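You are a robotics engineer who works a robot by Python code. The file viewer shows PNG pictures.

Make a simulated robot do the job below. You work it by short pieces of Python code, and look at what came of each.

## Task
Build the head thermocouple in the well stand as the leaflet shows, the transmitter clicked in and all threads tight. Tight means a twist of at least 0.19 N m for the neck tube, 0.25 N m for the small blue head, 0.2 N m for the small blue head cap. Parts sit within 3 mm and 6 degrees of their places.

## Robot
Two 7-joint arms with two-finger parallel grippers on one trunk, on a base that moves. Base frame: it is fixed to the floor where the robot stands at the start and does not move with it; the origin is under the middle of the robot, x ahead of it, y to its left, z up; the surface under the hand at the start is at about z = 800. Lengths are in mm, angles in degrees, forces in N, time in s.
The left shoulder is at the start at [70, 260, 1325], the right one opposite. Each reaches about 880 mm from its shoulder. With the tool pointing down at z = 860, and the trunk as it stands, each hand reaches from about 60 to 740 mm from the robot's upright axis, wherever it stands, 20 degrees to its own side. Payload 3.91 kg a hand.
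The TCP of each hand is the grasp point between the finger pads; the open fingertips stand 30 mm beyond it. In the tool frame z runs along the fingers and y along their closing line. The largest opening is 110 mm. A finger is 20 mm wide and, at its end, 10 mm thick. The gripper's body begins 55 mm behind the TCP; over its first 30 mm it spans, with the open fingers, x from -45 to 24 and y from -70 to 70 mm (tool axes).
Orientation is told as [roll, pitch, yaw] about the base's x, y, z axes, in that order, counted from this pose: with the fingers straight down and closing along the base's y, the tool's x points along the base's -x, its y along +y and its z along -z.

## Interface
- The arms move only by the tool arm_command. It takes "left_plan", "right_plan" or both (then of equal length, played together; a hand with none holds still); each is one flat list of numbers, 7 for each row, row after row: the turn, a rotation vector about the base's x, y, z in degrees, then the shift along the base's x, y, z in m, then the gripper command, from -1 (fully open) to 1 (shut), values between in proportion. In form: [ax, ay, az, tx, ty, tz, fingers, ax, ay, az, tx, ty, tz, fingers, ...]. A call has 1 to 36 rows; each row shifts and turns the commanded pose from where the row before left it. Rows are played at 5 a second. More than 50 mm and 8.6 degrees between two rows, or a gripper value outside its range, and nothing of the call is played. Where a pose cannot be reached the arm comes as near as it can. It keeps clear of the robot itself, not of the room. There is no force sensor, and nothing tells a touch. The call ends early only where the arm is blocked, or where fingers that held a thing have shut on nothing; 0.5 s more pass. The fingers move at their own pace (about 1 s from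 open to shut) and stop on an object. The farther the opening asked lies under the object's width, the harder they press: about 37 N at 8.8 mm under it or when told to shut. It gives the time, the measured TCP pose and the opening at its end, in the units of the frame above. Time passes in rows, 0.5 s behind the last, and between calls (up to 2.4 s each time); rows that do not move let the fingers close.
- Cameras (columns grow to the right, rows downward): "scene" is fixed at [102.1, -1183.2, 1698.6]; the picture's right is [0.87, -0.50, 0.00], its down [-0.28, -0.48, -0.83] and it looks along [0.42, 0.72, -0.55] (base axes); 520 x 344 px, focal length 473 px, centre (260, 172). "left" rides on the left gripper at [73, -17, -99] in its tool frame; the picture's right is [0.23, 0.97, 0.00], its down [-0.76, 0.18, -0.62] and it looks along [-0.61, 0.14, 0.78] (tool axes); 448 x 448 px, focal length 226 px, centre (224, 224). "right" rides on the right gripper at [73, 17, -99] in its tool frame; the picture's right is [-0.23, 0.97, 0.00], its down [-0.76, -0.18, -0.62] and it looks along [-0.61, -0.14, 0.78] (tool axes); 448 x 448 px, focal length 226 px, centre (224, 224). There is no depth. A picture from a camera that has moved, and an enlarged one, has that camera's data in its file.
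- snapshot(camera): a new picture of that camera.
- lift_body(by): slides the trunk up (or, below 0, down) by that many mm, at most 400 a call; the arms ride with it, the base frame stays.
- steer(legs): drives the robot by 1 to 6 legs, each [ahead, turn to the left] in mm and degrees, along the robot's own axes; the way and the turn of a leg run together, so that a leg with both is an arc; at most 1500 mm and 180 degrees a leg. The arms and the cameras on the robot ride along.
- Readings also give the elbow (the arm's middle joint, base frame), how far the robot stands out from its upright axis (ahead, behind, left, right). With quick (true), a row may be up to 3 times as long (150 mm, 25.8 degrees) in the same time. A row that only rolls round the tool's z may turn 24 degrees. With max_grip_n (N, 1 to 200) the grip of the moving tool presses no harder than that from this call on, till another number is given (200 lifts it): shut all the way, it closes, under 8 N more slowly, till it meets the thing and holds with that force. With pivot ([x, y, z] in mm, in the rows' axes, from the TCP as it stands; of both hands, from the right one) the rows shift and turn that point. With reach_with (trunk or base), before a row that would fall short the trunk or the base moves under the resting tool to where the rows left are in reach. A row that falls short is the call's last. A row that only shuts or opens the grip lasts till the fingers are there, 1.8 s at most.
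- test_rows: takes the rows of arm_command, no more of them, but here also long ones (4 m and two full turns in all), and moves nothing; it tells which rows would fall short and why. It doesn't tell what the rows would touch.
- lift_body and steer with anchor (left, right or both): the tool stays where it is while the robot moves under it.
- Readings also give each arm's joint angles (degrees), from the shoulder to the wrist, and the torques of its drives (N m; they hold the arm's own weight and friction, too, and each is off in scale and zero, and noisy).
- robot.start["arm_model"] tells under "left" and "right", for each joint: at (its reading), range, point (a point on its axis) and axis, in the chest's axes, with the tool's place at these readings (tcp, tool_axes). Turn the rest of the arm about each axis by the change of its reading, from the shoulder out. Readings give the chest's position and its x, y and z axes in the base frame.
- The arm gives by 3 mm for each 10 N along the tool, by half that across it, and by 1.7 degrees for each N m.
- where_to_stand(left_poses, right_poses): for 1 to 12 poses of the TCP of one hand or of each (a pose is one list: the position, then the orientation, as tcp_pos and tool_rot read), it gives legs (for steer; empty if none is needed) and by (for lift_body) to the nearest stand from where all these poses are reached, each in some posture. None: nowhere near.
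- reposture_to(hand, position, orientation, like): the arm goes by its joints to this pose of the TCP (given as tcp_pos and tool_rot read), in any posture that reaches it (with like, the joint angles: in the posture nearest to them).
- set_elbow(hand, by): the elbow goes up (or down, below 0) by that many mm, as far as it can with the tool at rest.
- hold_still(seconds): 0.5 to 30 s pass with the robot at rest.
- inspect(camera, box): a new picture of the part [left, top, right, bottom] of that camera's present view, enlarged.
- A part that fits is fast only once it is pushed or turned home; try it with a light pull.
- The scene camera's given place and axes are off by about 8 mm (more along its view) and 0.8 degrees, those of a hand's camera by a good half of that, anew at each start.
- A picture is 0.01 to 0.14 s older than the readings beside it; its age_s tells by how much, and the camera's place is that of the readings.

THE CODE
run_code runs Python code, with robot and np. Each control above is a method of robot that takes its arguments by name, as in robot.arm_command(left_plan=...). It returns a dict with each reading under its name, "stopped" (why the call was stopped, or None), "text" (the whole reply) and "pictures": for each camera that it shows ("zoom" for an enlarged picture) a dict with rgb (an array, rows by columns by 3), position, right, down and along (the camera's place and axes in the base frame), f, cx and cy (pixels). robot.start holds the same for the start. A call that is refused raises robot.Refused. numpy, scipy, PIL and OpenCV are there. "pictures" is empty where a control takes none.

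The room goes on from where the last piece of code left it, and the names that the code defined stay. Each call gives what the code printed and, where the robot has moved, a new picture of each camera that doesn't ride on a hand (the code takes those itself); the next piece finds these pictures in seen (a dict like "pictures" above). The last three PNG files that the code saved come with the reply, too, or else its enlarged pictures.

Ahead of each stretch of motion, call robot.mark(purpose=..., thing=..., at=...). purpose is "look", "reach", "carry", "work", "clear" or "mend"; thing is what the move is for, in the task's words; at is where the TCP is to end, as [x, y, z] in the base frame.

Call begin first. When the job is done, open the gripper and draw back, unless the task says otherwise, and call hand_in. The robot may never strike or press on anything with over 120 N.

Request:
begin()

```text
The code runs in /workdir/runs/start0.
clock: 0.0
left_tcp_pos: [632.3, 151.5, 1213.1]
left_tool_rot: [-1.1, -2.3, 2.0]
left_grip_width: 110.0
left_joint angles: [115.5, 13.9, -106.4, 75.7, -83.9, 23.7, 152.1]
left_joint torques: [22.63, 0.22, 4.87, -0.67, -0.21, 0.27, 0.12]
left_elbow: [413.8, 321.6, 1479.6]
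right_tcp_pos: [539.3, -365.7, 1110.6]
right_tool_rot: [0.0, -0.5, 0.2]
right_grip_width: 110.1
right_joint angles: [107.3, 48.9, -105.2, 104.1, -84.2, 8.9, 144.2]
right_joint torques: [19.86, -2.61, 5.84, -1.22, 0.16, -0.15, 0.21]
right_elbow: [331.5, -528.9, 1397.6]
trunk travel left (down, up): [-835.0, 105.0]
robot x, y, heading: [-1.0, -2.7, 0.1]
stands out: [680.0, 283.0, 400.0, 602.0]
chest position: [32.1, 0.3, 1328.5]
chest axes: [[0.9997, 0.0002, -0.0239], [-0.0002, 1.0, 0.0001], [0.0239, -0.0001, 0.9997]]
at 0 s; pictures: scene
```

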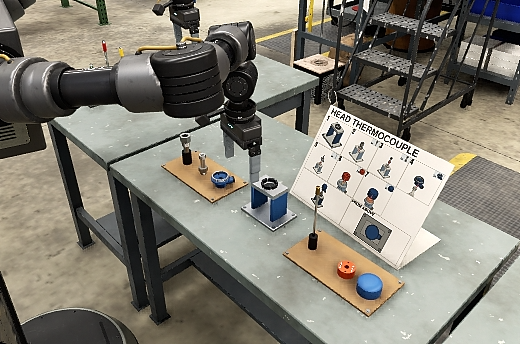

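```python
from PIL import Image
import json
def save(p,name,scale=1):
    im=Image.fromarray(np.asarray(p['rgb']).astype('uint8'))
    if scale!=1: im=im.resize((int(im.width*scale),int(im.height*scale)),Image.LANCZOS)
    im.save(name)
r=robot.inspect(camera='scene',box=[285,95,465,275]); z=r['pictures']['zoom']; print(r['text'], z['rgb'].shape); save(z,'leaf.png')
r=robot.inspect(camera='scene',box=[155,120,305,240]); z=r['pictures']['zoom']; save(z,'l.png')
r=robot.inspect(camera='scene',box=[275,180,415,320]); z=r['pictures']['zoom']; save(z,'r.png')
print({k:v for k,v in z.items() if k!='rgb'})
print(robot.start.keys()); print(robot.start['arm_model'])
```

```text
1.91 times; it has an f, cx and cy of its own (344, 520, 3)
{'position': array([  102.1, -1183.2,  1698.6]), 'right': array([ 0.8654, -0.5011,  0.    ]), 'down': array([-0.2776, -0.4793, -0.8326]), 'along': array([ 0.4172,  0.7205, -0.5539]), 'f': 1161.2, 'cx': 51.1, 'cy': -19.7, 'age_s': 0.097}
dict_keys(['stopped', 'text', 'clock', 'left_tcp_pos', 'left_tool_rot', 'left_grip_width', 'left_joint angles', 'left_joint torques', 'left_elbow', 'right_tcp_pos', 'right_tool_rot', 'right_grip_width', 'right_joint angles', 'right_joint torques', 'right_elbow', 'trunk travel left (down, up)', 'robot x, y, heading', 'stands out', 'chest position', 'chest axes', 'pictures', 'arm_model'])
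{'left': {'at': [115.48, 13.91, -106.37, 75.68, -83.93, 23.67, 152.09], 'range': [[-66.0, 170.0], [-23.0, 147.0], [-147.0, 147.0], [2.0, 144.0], [-84.0, 84.0], [-115.0, 115.0], [-172.0, 172.0]], 'point': [[38.4, 187.9, -3.2], [38.4, 260.3, -3.2], [136.7, 287.6, 46.6], [376.4, 322.4, 158.2], [524.5, 141.2, 164.6], [557.6, 155.3, 95.9], [562.5, 154.3, 41.1]], 'axis': [[0.0, -1.0, 0.0001], [-0.4517, 0.0001, 0.8921], [-0.866, -0.2405, -0.4385], [0.373, 0.2735, -0.8866], [-0.7567, -0.4633, -0.4612], [-0.4945, 0.8671, -0.0598], [-0.0879, 0.0185, 0.996]], 'slides': [False, False, False, False, False, False, False], 'tcp': [574.3, 151.8, -93.3], 'tool_axes': [[-0.9956, -0.0339, -0.0873], [-0.0322, 0.9993, -0.0214], [0.0879, -0.0185, -0.996]]}, 'right': {'at': [107.26, 48.89, -105.23, 104.11, -84.24, 8.9, 144.25], 'range': [[-66.0, 170.0], [-23.0, 147.0], [-147.0, 147.0], [2.0, 144.0], [-84.0, 84.0], [-115.0, 115.0], [-172.0, 172.0]], 'point': [[38.4, -187.6, -3.1], [38.4, -260.0, -3.1], [109.1, -345.5, 20.7], [298.1, -525.4, 75.9], [461.4, -357.9, 66.4], [475.4, -365.0, -9.5], [478.4, -365.1, -64.4]], 'axis': [[0.0, -1.0, 0.0001], [0.3194, -0.0001, -0.9476], [0.6231, -0.7534, 0.2101], [-0.1206, 0.1728, 0.9775], [0.7926, -0.5761, 0.1997], [0.5825, 0.8122, 0.0309], [0.0552, -0.0016, -0.9985]], 'slides': [False, False, False, False, False, False, False], 'tcp': [485.8, -365.3, -199.2], 'tool_axes': [[-0.9985, -0.0011, -0.0552], [-0.001, 1.0, -0.0017], [0.0552, -0.0016, -0.9985]]}}
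at 0 s; pictures: leaf.png, l.png, r.png
```

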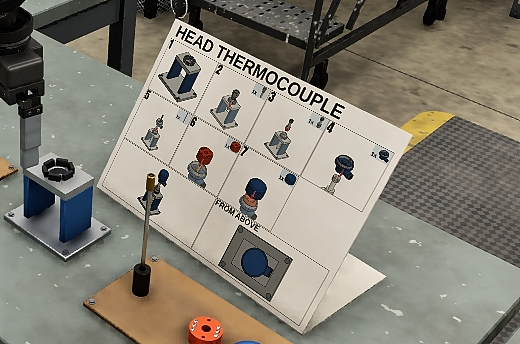

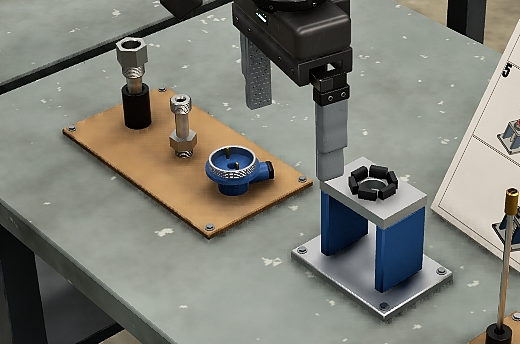

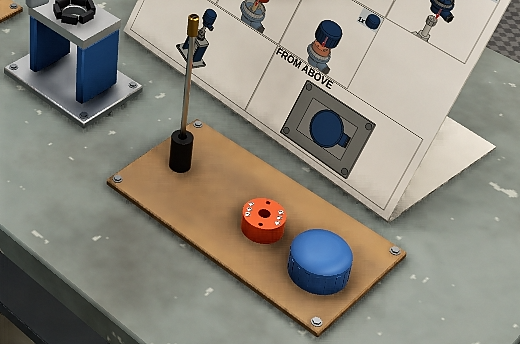

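```python
def zoom(cam,box,name=None,scale=2):
    z=robot.inspect(camera=cam,box=[int(b) for b in box])['pictures']['zoom']
    if name: save(z,name,scale)
    return z
def snap(cam,name=None,scale=2):
    z=robot.snapshot(camera=cam)['pictures'][cam]
    if name: save(z,name,scale)
    return z
zoom('scene',[310,112,397,169],'a.png');
zoom('scene',[365,145,452,202],'b.png');
zoom('scene',[302,152,389,209],'c.png');
```

```text
at 0 s; pictures: a.png, b.png, c.png
```

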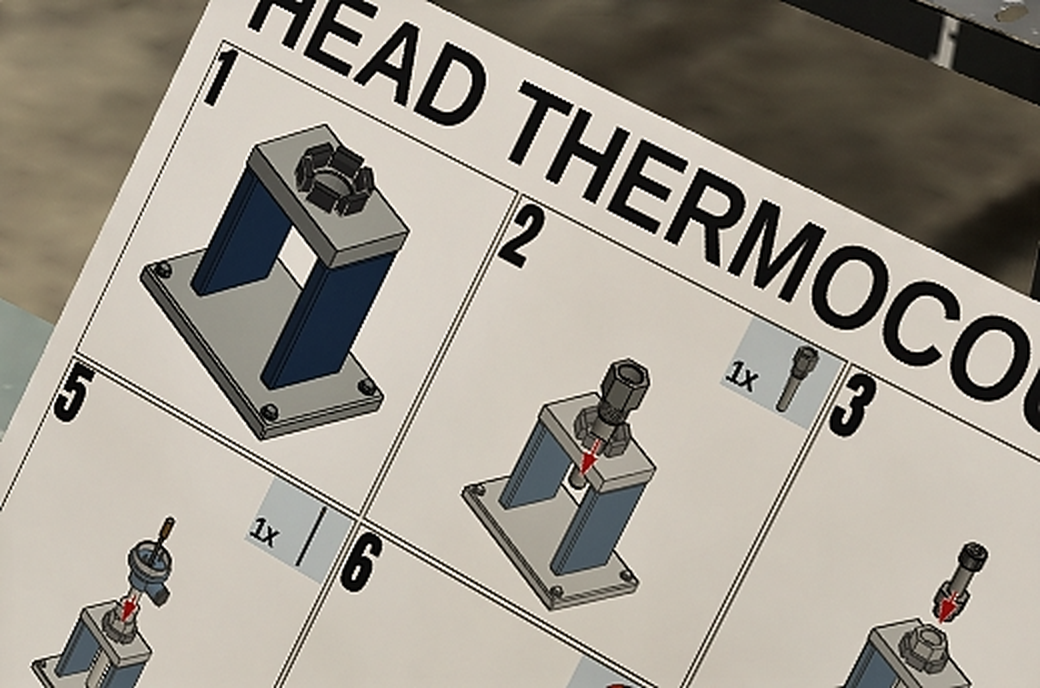

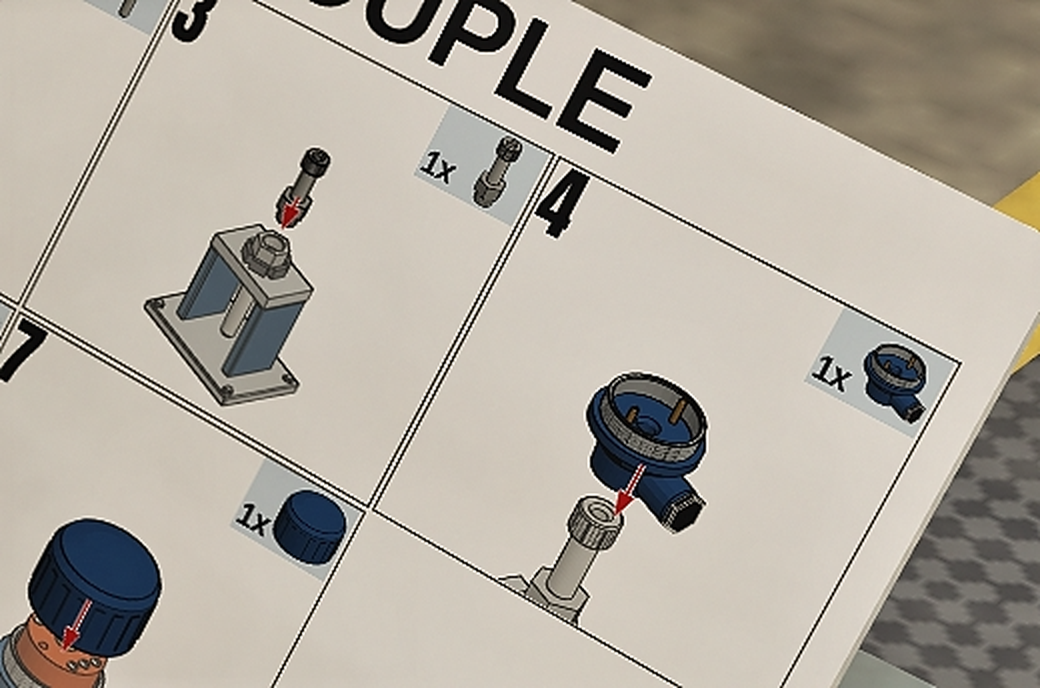

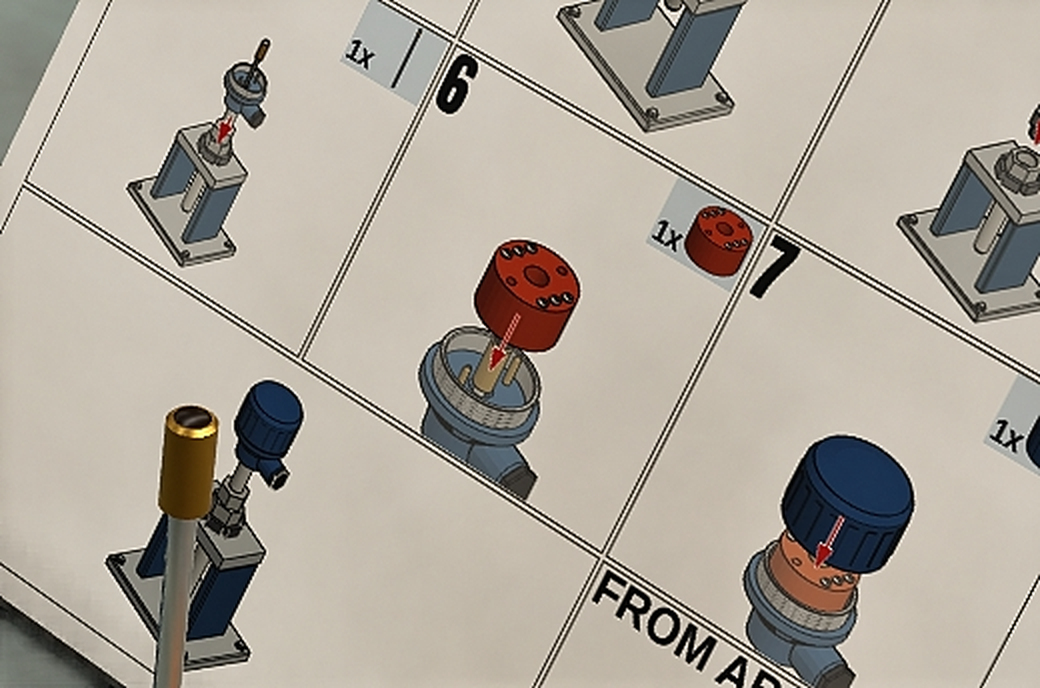

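```python
zoom('scene',[330,197,417,254],'a.png');
L0=snap('left','b.png');R0=snap('right','c.png')
for z in (L0,R0): print({k:v for k,v in z.items() if k!='rgb'})
```

```text
{'position': array([ 557.5,  132.4, 1308. ]), 'right': array([-0.2588,  0.9655, -0.029 ]), 'down': array([0.7295, 0.215 , 0.6493]), 'along': array([ 0.6331,  0.1469, -0.76  ]), 'f': 225.6, 'cx': 224.0, 'cy': 224.0, 'age_s': 0.106}
{'position': array([ 466.2, -348.4, 1209.1]), 'right': array([ 2.257e-01,  9.741e-01, -1.000e-04]), 'down': array([ 0.7568, -0.1753,  0.6297]), 'along': array([ 0.6133, -0.1422, -0.7769]), 'f': 225.6, 'cx': 224.0, 'cy': 224.0, 'age_s': 0.102}
at 0 s; pictures: a.png, b.png, c.png
```

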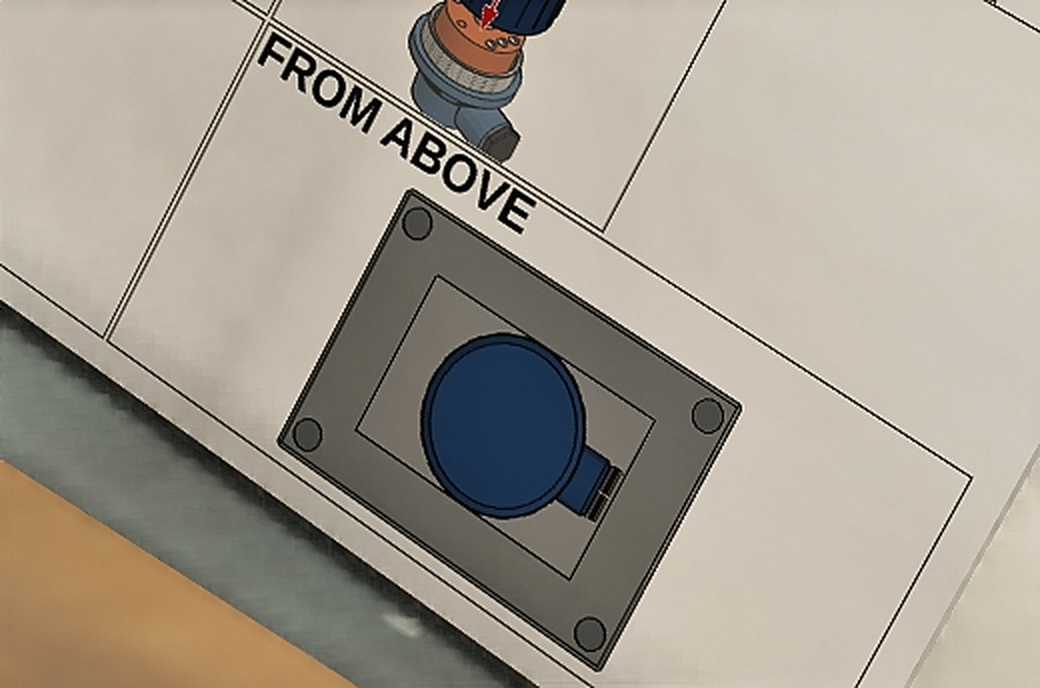

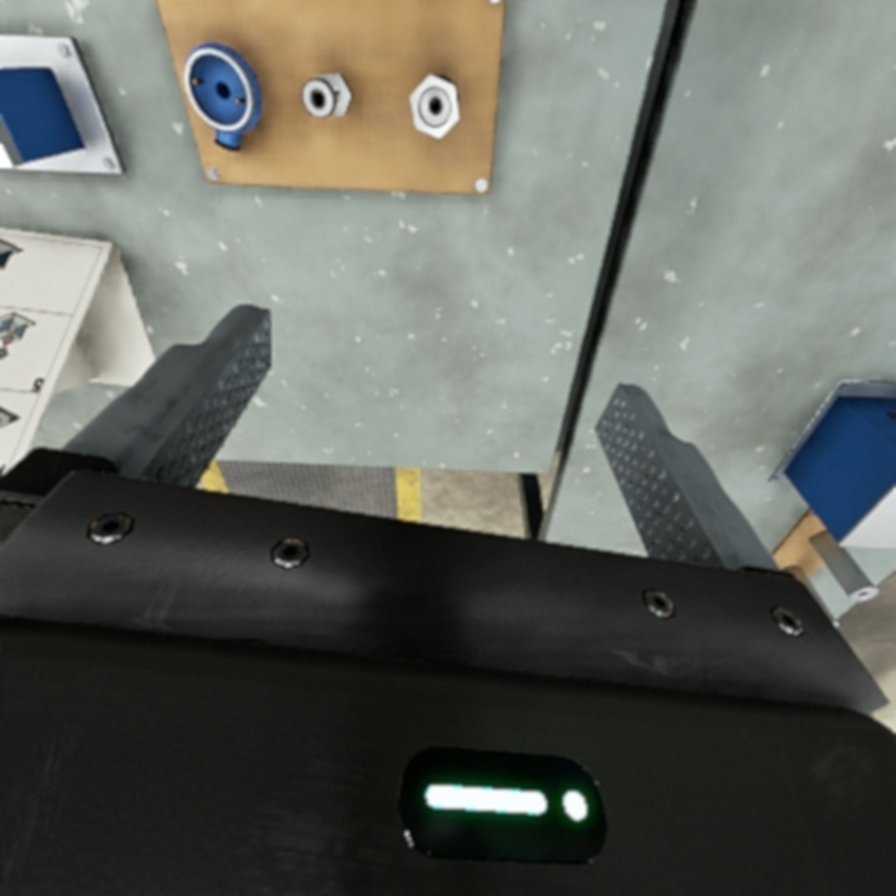

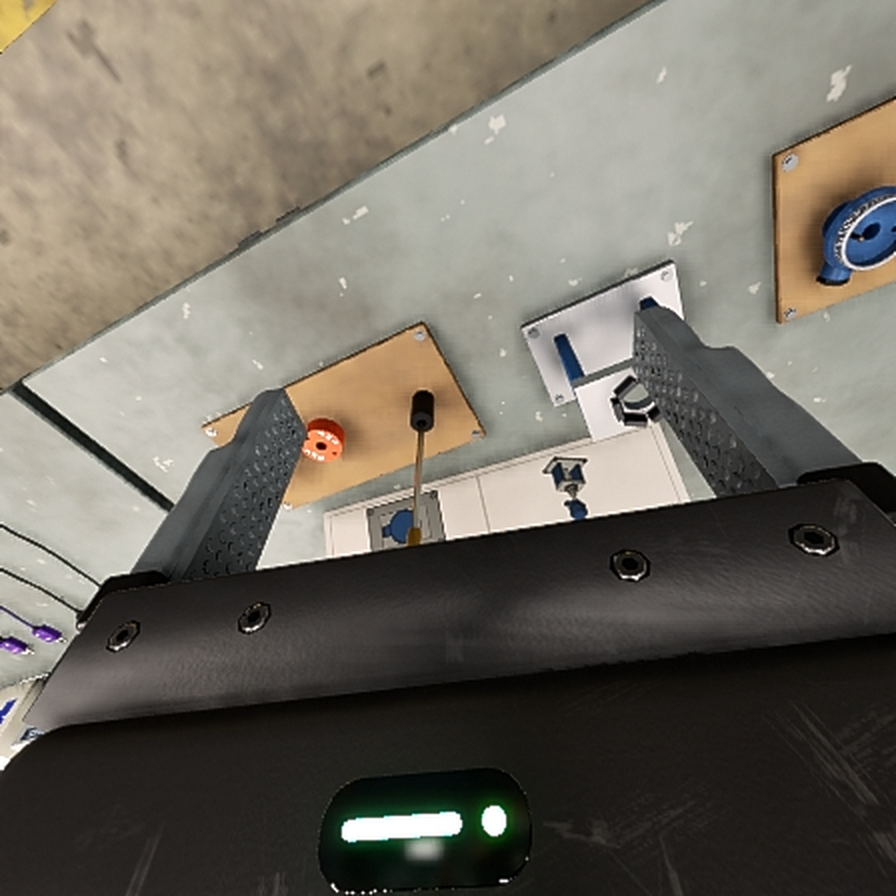

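```python
S1=zoom('scene',[160,125,247,182],'a.png');
S2=zoom('scene',[185,155,272,212],'b.png');
S3=zoom('scene',[228,172,315,232],'c.png');
for z in (S1,S2,S3): print({k:v for k,v in z.items() if k in('f','cx','cy')})
```

```text
{'f': 2824.5, 'cx': 597.7, 'cy': 282.6}
{'f': 2824.5, 'cx': 448.3, 'cy': 103.3}
{'f': 2709.4, 'cx': 194.1, 'cy': 0.0}
at 0 s; pictures: a.png, b.png, c.png
```

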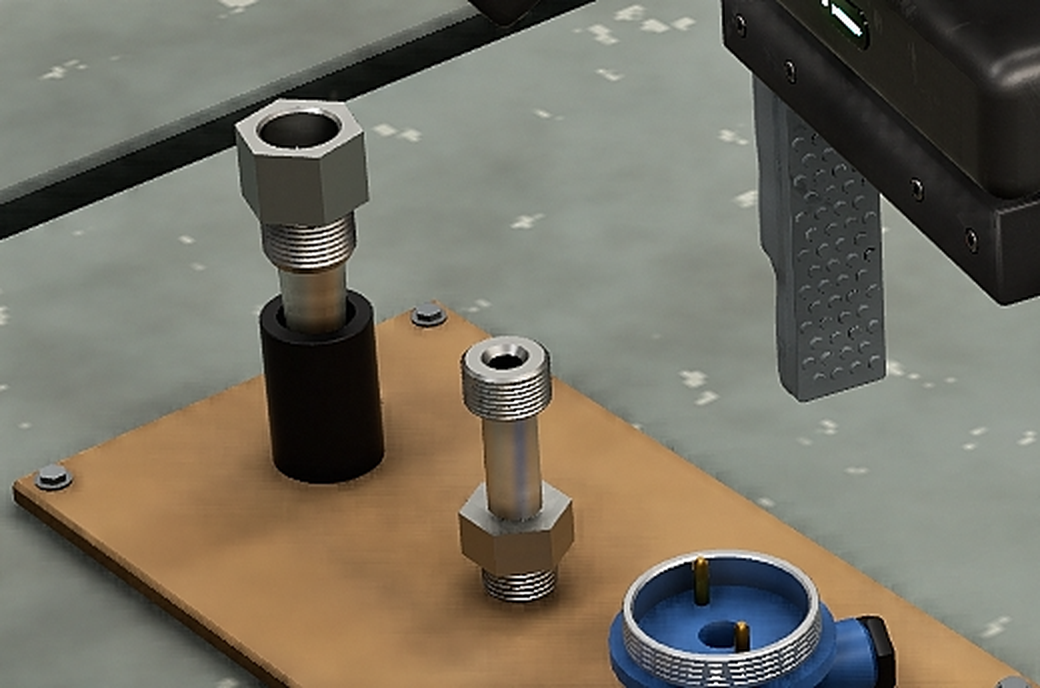

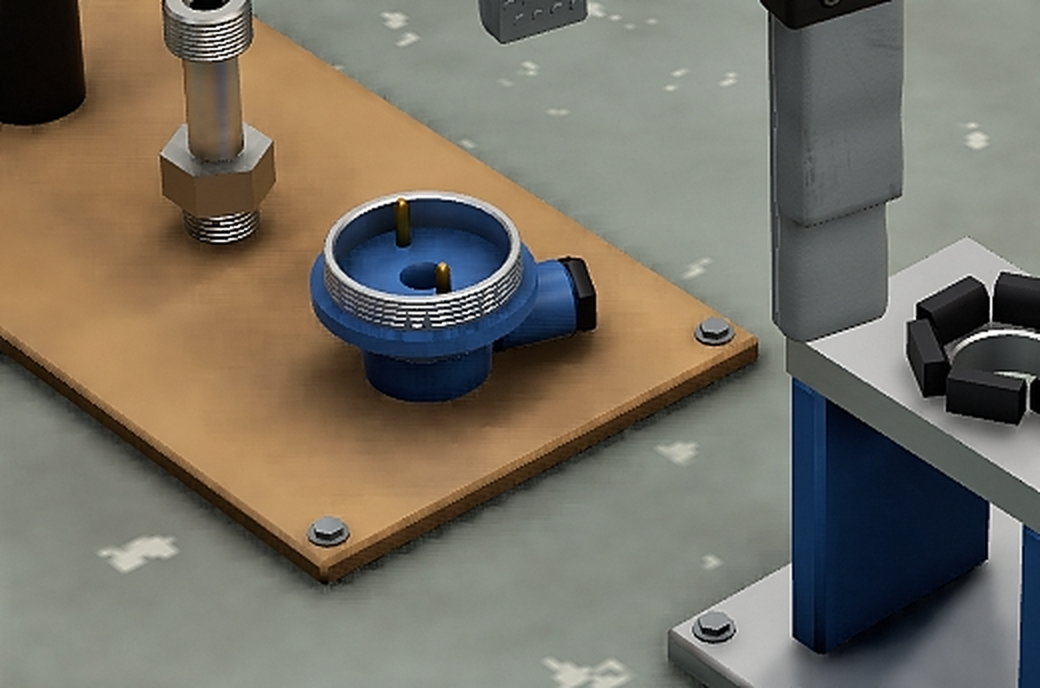

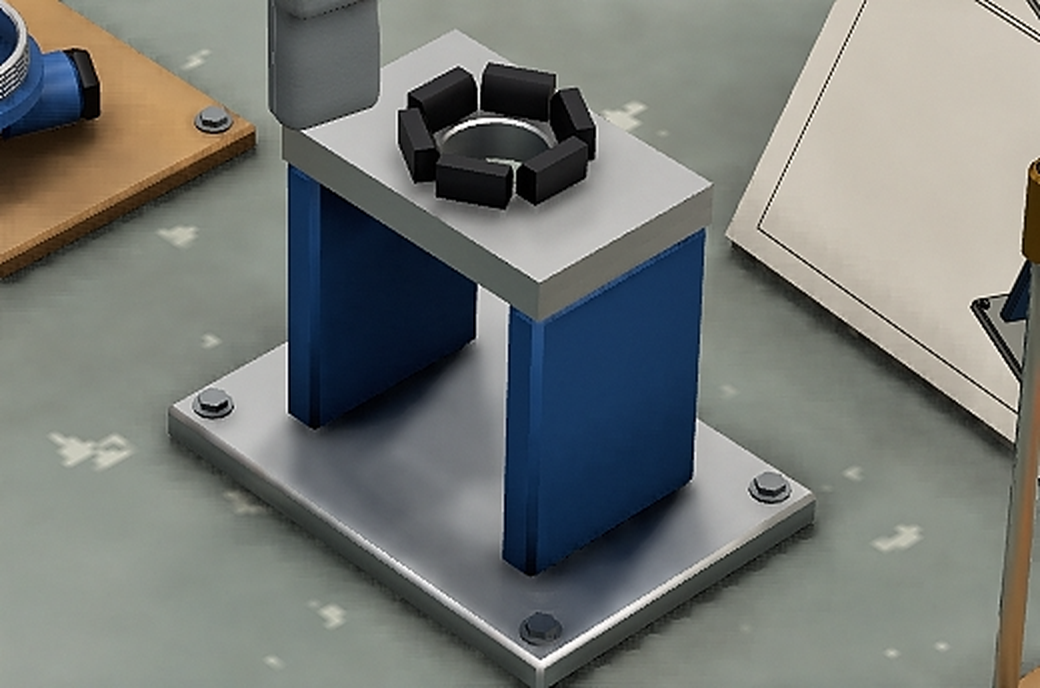

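```python
S4=zoom('scene',[262,180,375,255],'a.png');
S5=zoom('scene',[320,252,407,320],'b.png');
S6=zoom('scene',[275,225,362,282],'c.png');
for z in (S4,S5,S6): print({k:v for k,v in z.items() if k in('f','cx','cy')})
```

```text
{'f': 2167.5, 'cx': -8.3, 'cy': -36.7}
{'f': 2390.6, 'cx': -263.6, 'cy': -404.7}
{'f': 2824.5, 'cx': -89.7, 'cy': -315.1}
at 0 s; pictures: a.png, b.png, c.png
```

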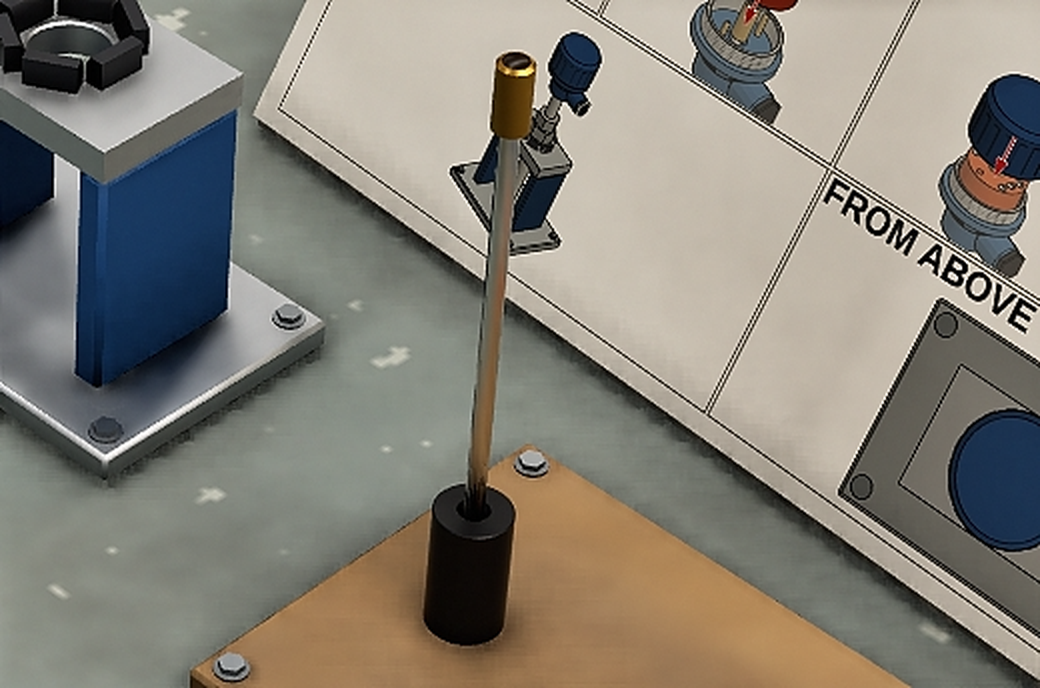

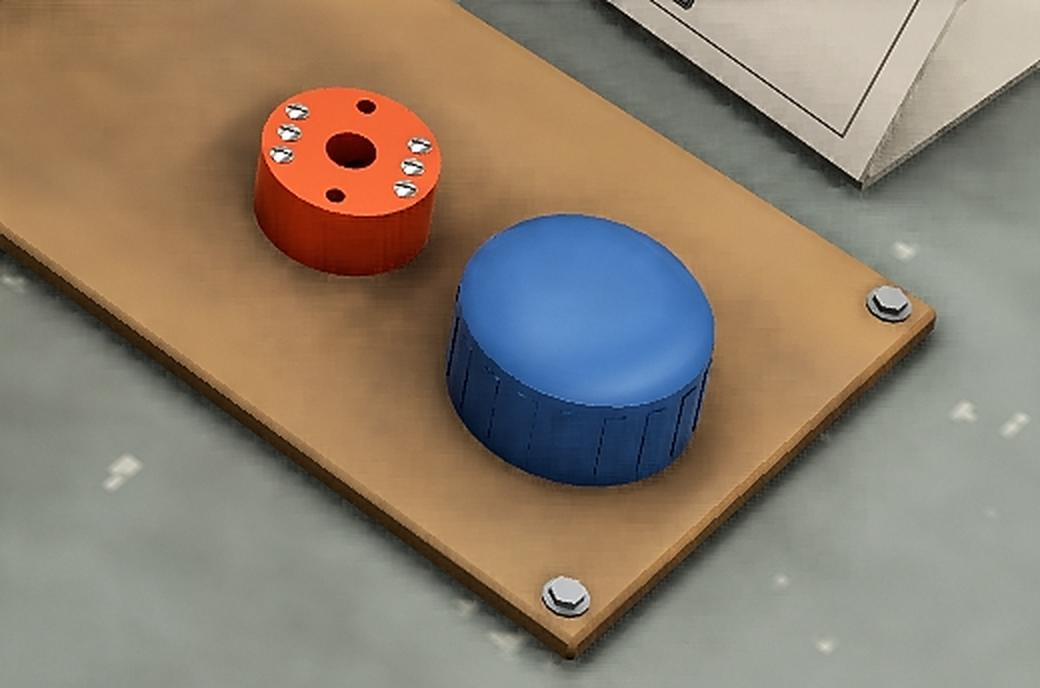

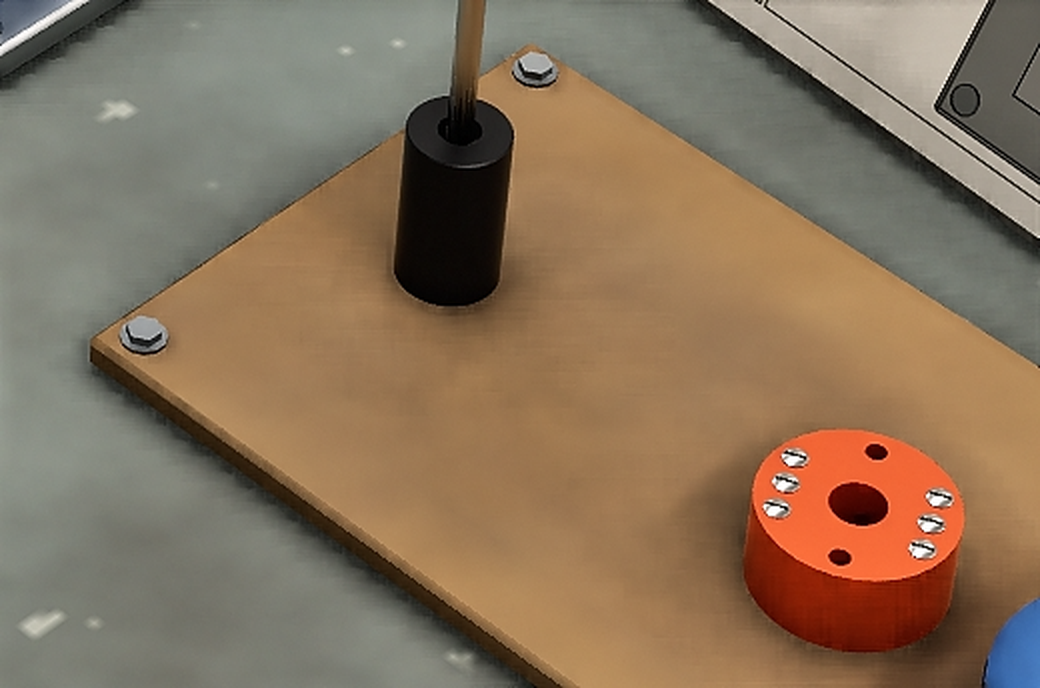

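```python
L1=zoom('left',[80,10,170,100],'a.png');
L2=zoom('left',[145,0,255,110],'b.png');
L3=zoom('left',[0,5,90,95],'c.png');
for z in (L1,L2,L3): print({k:v for k,v in z.items() if k in('f','cx','cy')},z['rgb'].shape)
```

```text
{'f': 1123.0, 'cx': 716.8, 'cy': 1065.2} (448, 448, 3)
{'f': 918.8, 'cx': 321.7, 'cy': 912.3} (448, 448, 3)
{'f': 1123.0, 'cx': 1115.0, 'cy': 1090.1} (448, 448, 3)
at 0 s; pictures: a.png, b.png, c.png
```

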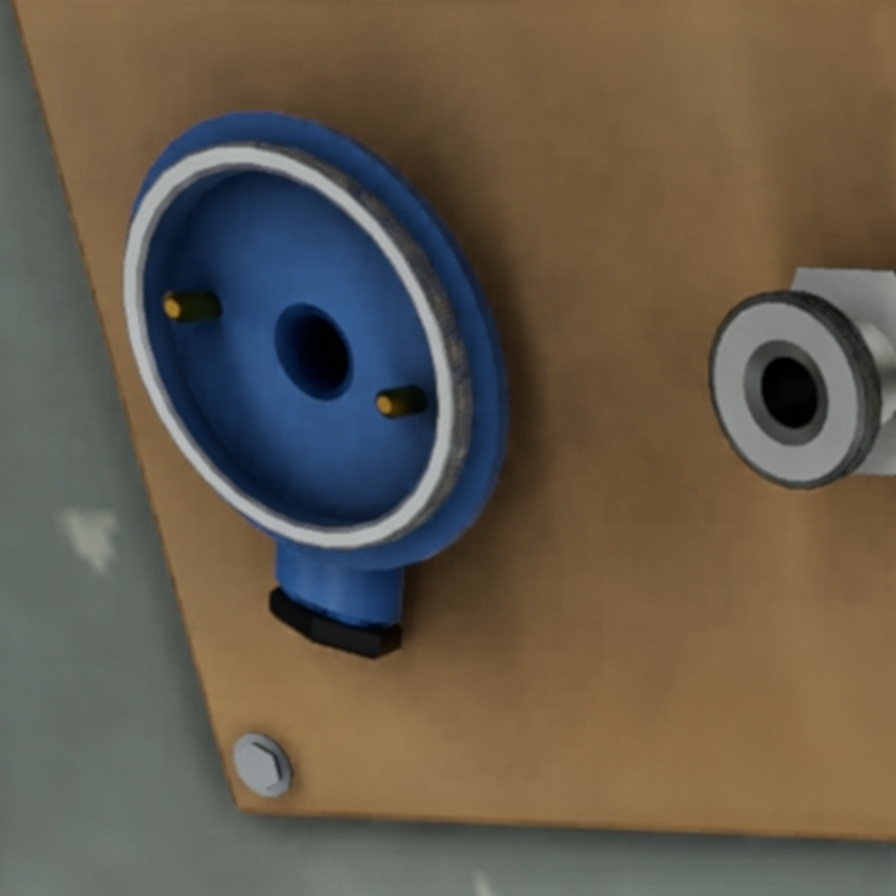

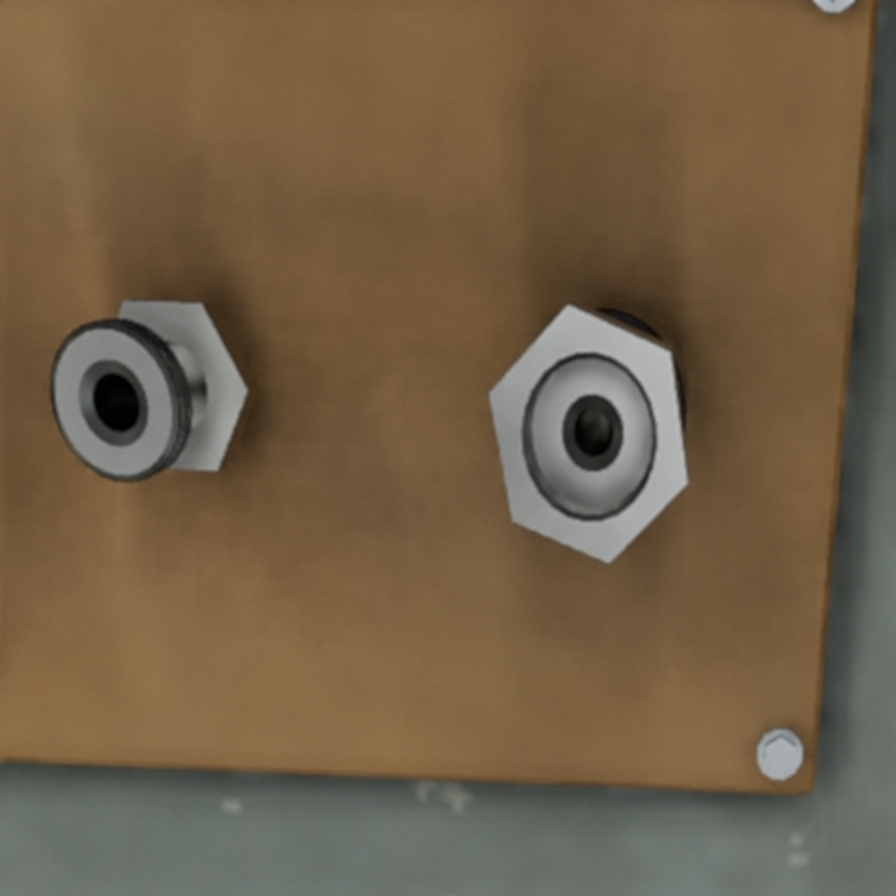

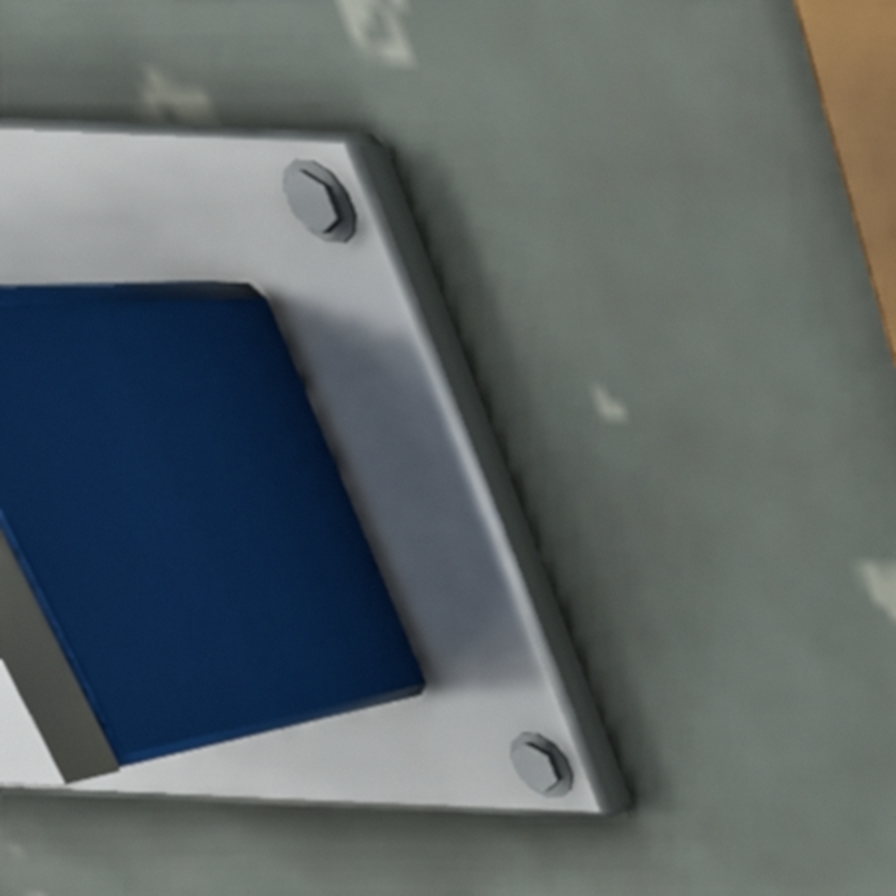

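```python
R1=zoom('right',[250,120,355,225],'a.png');
R2=zoom('right',[140,150,250,260],'b.png');
R3=zoom('right',[348,65,448,165],'c.png');
for z in (R1,R2,R3): print({k:v for k,v in z.items() if k in('f','cx','cy')},z['rgb'].shape)
```

```text
{'f': 962.6, 'cx': -110.9, 'cy': 443.7} (448, 448, 3)
{'f': 918.8, 'cx': 342.1, 'cy': 301.4} (448, 448, 3)
{'f': 1010.7, 'cx': -555.5, 'cy': 712.3} (448, 448, 3)
at 0 s; pictures: a.png, b.png, c.png
```

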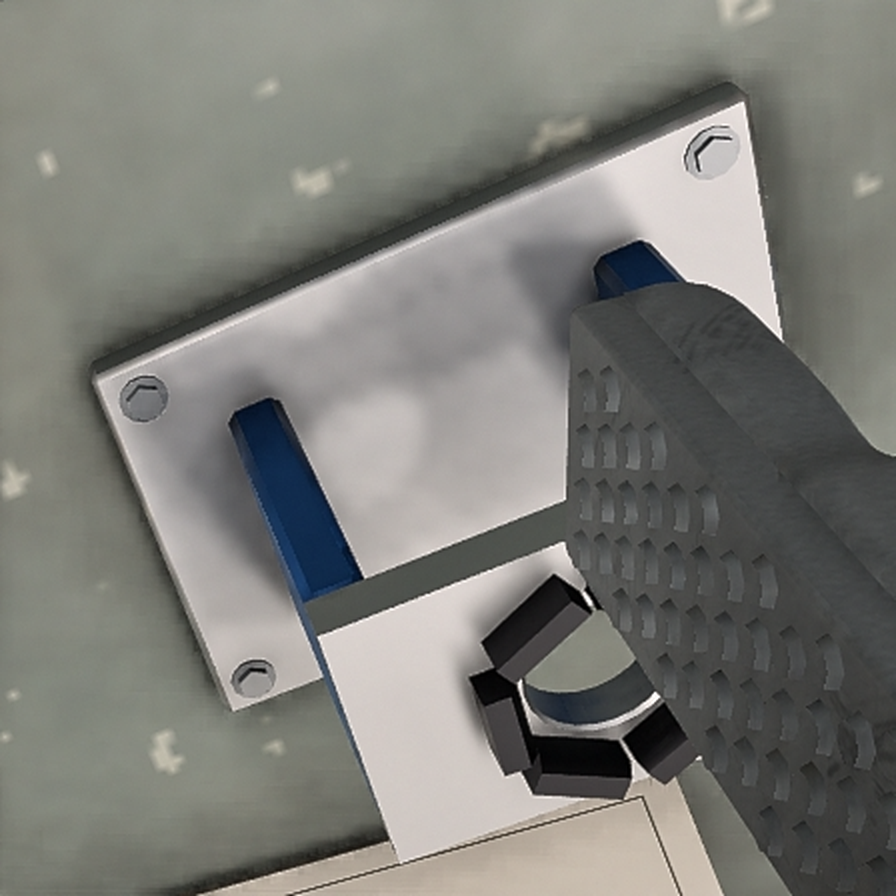

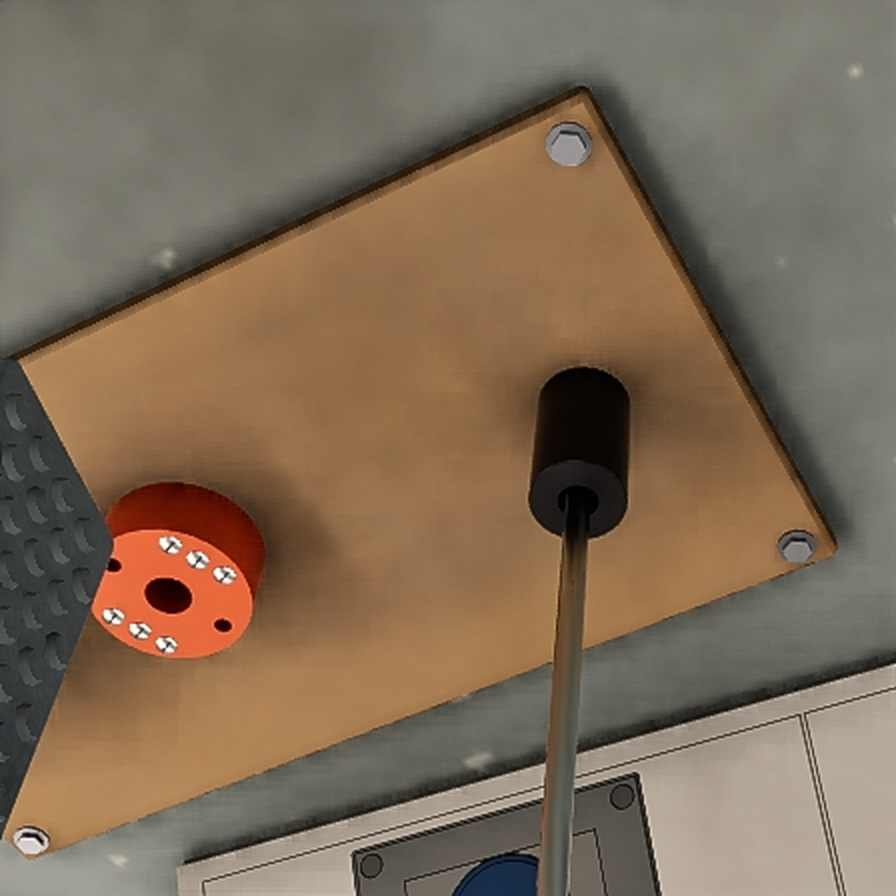

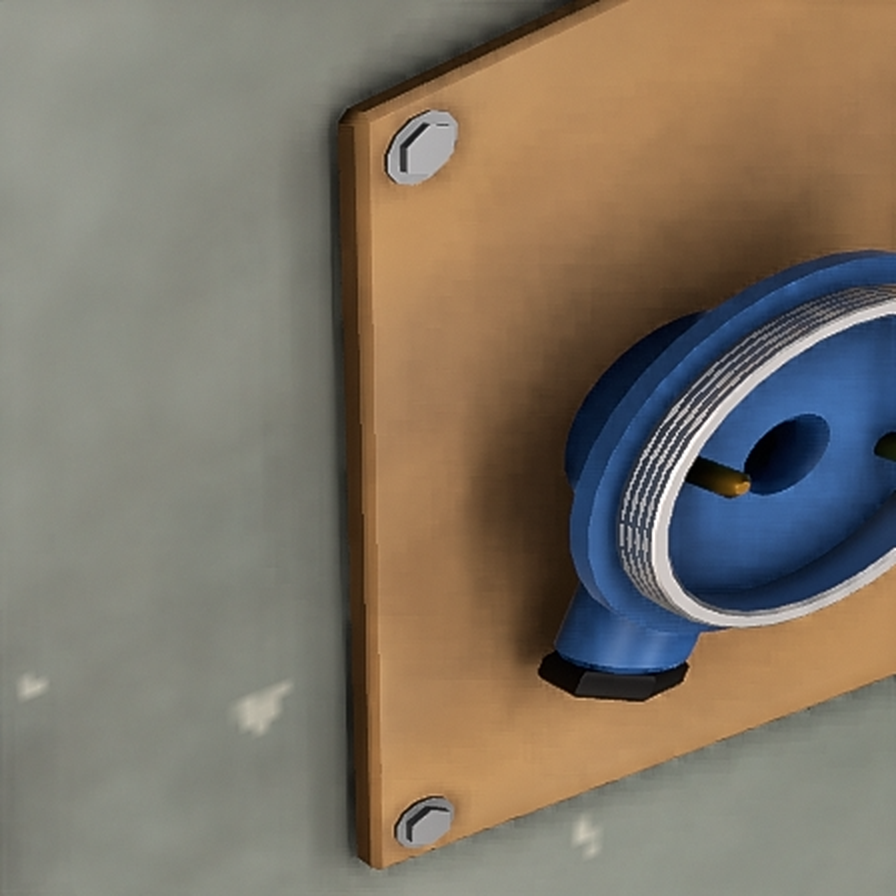

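```python
from scipy.spatial.transform import Rotation as Rot
from scipy.optimize import least_squares
import cv2
np.set_printoptions(precision=2,suppress=True,linewidth=160)
R00=np.diag([-1.,1,-1])
def Rtool(rpy): return Rot.from_euler('xyz',rpy,degrees=True).as_matrix()@R00
def camR(p):
    M=np.array([p['right'],p['down'],p['along']]).T
    u,s,vt=np.linalg.svd(M); return u@vt
st=robot.start
for h,P in (('left',L0),('right',R0)):
    Rt=Rtool(st[h+'_tool_rot']); print(Rt.T@(P['position']-np.array(st[h+'_tcp_pos']))); print(np.round(Rt.T@camR(P),4).T.tolist())
def nrm(p,u,v,s=2): return np.array([(u/s-p['cx'])/p['f'],(v/s-p['cy'])/p['f']])
VIEWS={}  # id -> (cam, pos, R)
OBS=[]
def addview(i,cam,p): VIEWS[i]=(cam,np.array(p['position'],float),camR(p))
def ob(i,p,d,s=2,sig=1.5):
    for k,(u,v) in d.items(): OBS.append((i,k,nrm(p,u,v,s),sig/s/p['f']))
addview('S','scene',S1);addview('L0','left',L0);addview('R0','right',R0)
ob('S',S1,dict(TLb=(428,310),W1=(236,125),W2=(276,99),W3=(346,102),W4=(365,131),W5=(322,158),W6=(252,153),Ntop=(505,356)))
ob('S',S2,dict(TLc=(328,526),TLd=(714,325),pinL=(402,201),pinR=(443,265)))
ob('S',S3,dict(STa=(212,399),STc=(541,624),STd=(770,482),Uc=(540,283),Ud=(713,185),Ub=(457,29)))
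ob('S',S6,dict(TRa=(144,328),TRb=(536,64),Xc=(858,503),Xh1=(876,452)))
ob('S',S5,dict(TRd=(889,298)))
ob('L0',L1,dict(TLd=(257,765),pinL=(384,404),pinR=(172,307),Ntop=(785,392)))
ob('L0',L2,dict(TLb=(780,757),W6=(569,304),W1=(671,351),W2=(688,483),W3=(609,563),W4=(513,520),W5=(489,396)))
ob('L0',L3,dict(STa=(311,200),Ub=(67,783)))
ob('R0',R1,dict(STa=(715,157),STc=(144,403),STd=(254,682),Uc=(318,636),Ud=(400,863)))
ob('R0',R2,dict(TRa=(569,148),TRb=(797,550),TRd=(30,843),Xc=(168,595),Xh1=(222,625)))
ob('R0',R3,dict(TLc=(428,149),TLd=(429,826),pinR=(742,486)))
CAL={c:np.zeros(6) for c in('scene','left','right')}
def corr(cam,pos,R,c=None):
    c=CAL[cam] if c is None else c
    return pos+R@c[:3], R@Rot.from_rotvec(np.radians(c[3:])).as_matrix()
def tri_rays(rays):
    A=np.zeros((3,3));b=np.zeros(3)
    for o,d in rays:
        d=d/np.linalg.norm(d);M=np.eye(3)-np.outer(d,d);A+=M;b+=M@o
    X=np.linalg.solve(A,b)
    return X,[np.linalg.norm(np.cross(X-o,d/np.linalg.norm(d))) for o,d in rays]
def init_pts():
    P={}
    for k in dict.fromkeys(o[1] for o in OBS):
        rays=[];vs=set()
        for i,kk,n,s in OBS:
            if kk==k:
                o,R=corr(*VIEWS[i]);rays.append((o,R@np.r_[n,1]));vs.add(i)
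        if len(vs)>1:P[k]=tri_rays(rays)
    return P
for k,v in init_pts().items(): print(k,v[0],np.array(v[1]))
```

```text
[ 71.55 -18.35 -97.52]
[[0.2259, 0.9741, 0.0012], [-0.762, 0.1775, -0.6227], [-0.6068, 0.1398, 0.7824]]
[ 72.18  17.56 -99.13]
[[-0.2291, 0.9734, 0.0021], [-0.7617, -0.1779, -0.623], [-0.6061, -0.1443, 0.7822]]
TLb [630.83 172.95 834.22] [5.86 5.86]
W1 [564.13 131.21 935.16] [6.56 6.56]
W2 [579.32 138.46 935.99] [6.86 6.86]
W3 [594.5  128.2  935.76] [5.55 5.55]
W4 [592.97 111.31 935.21] [5.58 5.58]
W5 [577.68 104.2  934.39] [6.04 6.04]
W6 [562.38 114.36 935.17] [6.93 6.93]
Ntop [598.84  37.07 900.25] [5.4 5.4]
TLc [ 557.05 -122.94  840.14] [6.27 6.27]
TLd [692.64 -77.63 822.09] [7.54 3.72 7.49]
pinL [621.3  -32.35 866.72] [4.8 4.8]
pinR [618.84 -68.53 861.29] [8.67 4.15 7.45]
STa [ 631.51 -190.73  822.72] [7.3  4.46 5.89]
STc [ 651.84 -313.02  831.04] [2.4 2.4]
STd [ 728.61 -296.02  831.86] [0.47 0.47]
Uc [ 658.04 -297.1   922.28] [0.89 0.89]
Ud [ 714.55 -284.37  921.8 ] [0.5 0.5]
Ub [ 703.55 -183.62  914.98] [2.11 2.11]
TRa [ 633.57 -413.94  823.46] [2.71 2.71]
TRb [ 759.1  -385.86  824.04] [0.3 0.3]
Xc [ 725.83 -546.28  836.76] [1.25 1.25]
Xh1 [ 738.49 -536.43  836.94] [1.14 1.14]
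TRd [ 823.06 -637.92  815.94] [0.64 0.64]
at 0 s; pictures: none, as the robot has not moved
```

```python
SAMEZ=[['TLa','TLb','TLc','TLd','TRa','TRb','TRc','TRd'],['STa','STb','STc','STd'],['Ua','Ub','Uc','Ud'],['W1','W2','W3','W4','W5','W6'],['pinL','pinR'],['Xc','Xh1','Xh2']]
KNOWN={}  # name -> (xyz, sigma)
VN={}
def BA(verbose=True,sp=0.6,sr=0.1):
    global PT
    ip=init_pts()
    names=list(ip)+[k for k in KNOWN if k not in ip]
    x0p=np.array([ip[k][0] if k in ip else KNOWN[k][0] for k in names])
    cams=['scene','left','right'];vs=[v for v in VIEWS if VIEWS[v][0]!='scene']
    obs=[o for o in OBS if o[1] in names]
    vi=list(VIEWS);oi=np.array([vi.index(o[0]) for o in obs]);pi=np.array([names.index(o[1]) for o in obs]);nn=np.array([o[2] for o in obs]);ss=np.array([o[3] for o in obs])
    def un(x):
        C={c:x[6*i:6*i+6] for i,c in enumerate(cams)}
        V={v:x[18+6*i:24+6*i] for i,v in enumerate(vs)}
        return C,V,x[18+6*len(vs):].reshape(-1,3)
    def res(x):
        C,V,P=un(x);O=[];RR=[]
        for v in vi:
            cam,pos,R=VIEWS[v];o,R=corr(cam,pos,R,C[cam]+V.get(v,0));O.append(o);RR.append(R)
        O=np.array(O);RR=np.array(RR)
        q=np.einsum('nij,ni->nj',RR[oi],P[pi]-O[oi])
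        r=[((q[:,:2]/q[:,2:]-nn)/ss[:,None]).ravel()]
        r.append(C['scene']/[5,5,9,.5,.5,.5])
        for c in cams[1:]: r.append(C[c]/[3,3,4,.3,.3,.3])
        for v in vs: r.append(V[v]/[sp,sp,sp,sr,sr,sr])
        for g in SAMEZ:
            z=np.array([P[names.index(k),2] for k in g if k in names])
            if len(z)>1:r.append((z-z.mean())/0.1)
        for k,(X,s) in KNOWN.items(): r.append((P[names.index(k)]-X)/s)
        return np.concatenate(r)
    x0=np.r_[np.concatenate([CAL[c] for c in cams]),np.zeros(6*len(vs)),x0p.ravel()]
    s=least_squares(res,x0,loss='soft_l1',f_scale=2.5)
    C,V,P=un(s.x);CAL.update(C);VN.update(V);PT=dict(zip(names,P))
    sd=np.sqrt(np.diag(np.linalg.inv(s.jac.T@s.jac)));sC,sV,sP=un(sd)
    r=res(s.x)[:2*len(obs)].reshape(-1,2)
    print('cost',s.cost,'rms',np.sqrt((r**2).mean()))
    for c in cams: print(c,C[c],sC[c])
    for o,rr in zip(obs,r):
        if np.abs(rr).max()>2.5: print('  out',o[0],o[1],rr)
    if verbose:
        for v in vs: print(v,V[v])
        for k,p,q in zip(names,P,sP): print(k,p,q)
BA()
F1=zoom('scene',[205,120,292,186],'a.png');
F2=zoom('left',[30,135,160,265],'b.png');F3=zoom('left',[280,170,410,300],'c.png');
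```

```text
cost 11.90237102605725 rms 0.429600055716227
scene [ 3.6   1.89 13.48 -0.39  0.33 -0.29] [3.91 3.43 8.41 0.13 0.17 0.16]
left [ 1.94  1.32 -1.31 -0.02  0.01  0.18] [2.84 2.53 2.97 0.21 0.24 0.2 ]
right [-2.34 -0.79 -0.96 -0.12  0.04  0.13] [2.6  2.26 2.77 0.19 0.18 0.17]
L0 [ 0.08  0.05 -0.03 -0.    0.    0.02]
R0 [-0.09 -0.03 -0.02 -0.01  0.    0.01]
TLb [640.57 176.56 810.12] [3.17 3.68 4.29]
W1 [570.8  131.93 914.7 ] [2.86 3.17 3.59]
W2 [587.09 139.71 914.7 ] [2.89 3.22 3.59]
W3 [602.16 129.05 914.7 ] [2.9  3.17 3.59]
W4 [600.41 111.19 914.7 ] [2.88 3.07 3.59]
W5 [584.52 103.55 914.69] [2.84 3.03 3.59]
W6 [569.12 114.14 914.72] [2.84 3.08 3.59]
Ntop [605.65  33.68 882.06] [2.85 2.8  3.78]
TLc [ 570.63 -108.23  810.13] [2.75 2.6  4.29]
TLd [699.12 -79.24 810.13] [3.11 2.69 4.29]
pinL [627.89 -37.66 850.48] [2.89 2.66 3.95]
pinR [623.71 -70.26 850.51] [2.85 2.6  3.95]
STa [ 636.42 -194.15  812.15] [2.91 2.54 4.3 ]
STc [ 663.68 -313.17  812.15] [2.97 2.63 4.3 ]
STd [ 743.33 -295.    812.14] [3.31 2.69 4.3 ]
Uc [ 671.83 -295.37  902.98] [2.88 2.56 3.79]
Ud [ 730.14 -282.11  902.97] [3.12 2.6  3.79]
Ub [ 709.54 -192.63  902.98] [3.   2.54 3.79]
TRa [ 641.91 -418.56  810.13] [2.9  2.91 4.29]
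TRb [ 770.45 -389.44  810.12] [3.42 2.95 4.29]
Xc [ 732.54 -553.24  828.69] [3.31 3.61 4.17]
Xh1 [ 745.47 -543.27  828.69] [3.36 3.57 4.17]
TRd [ 828.96 -645.09  810.13] [3.88 4.22 4.29]
at 0 s; pictures: a.png, b.png, c.png
```

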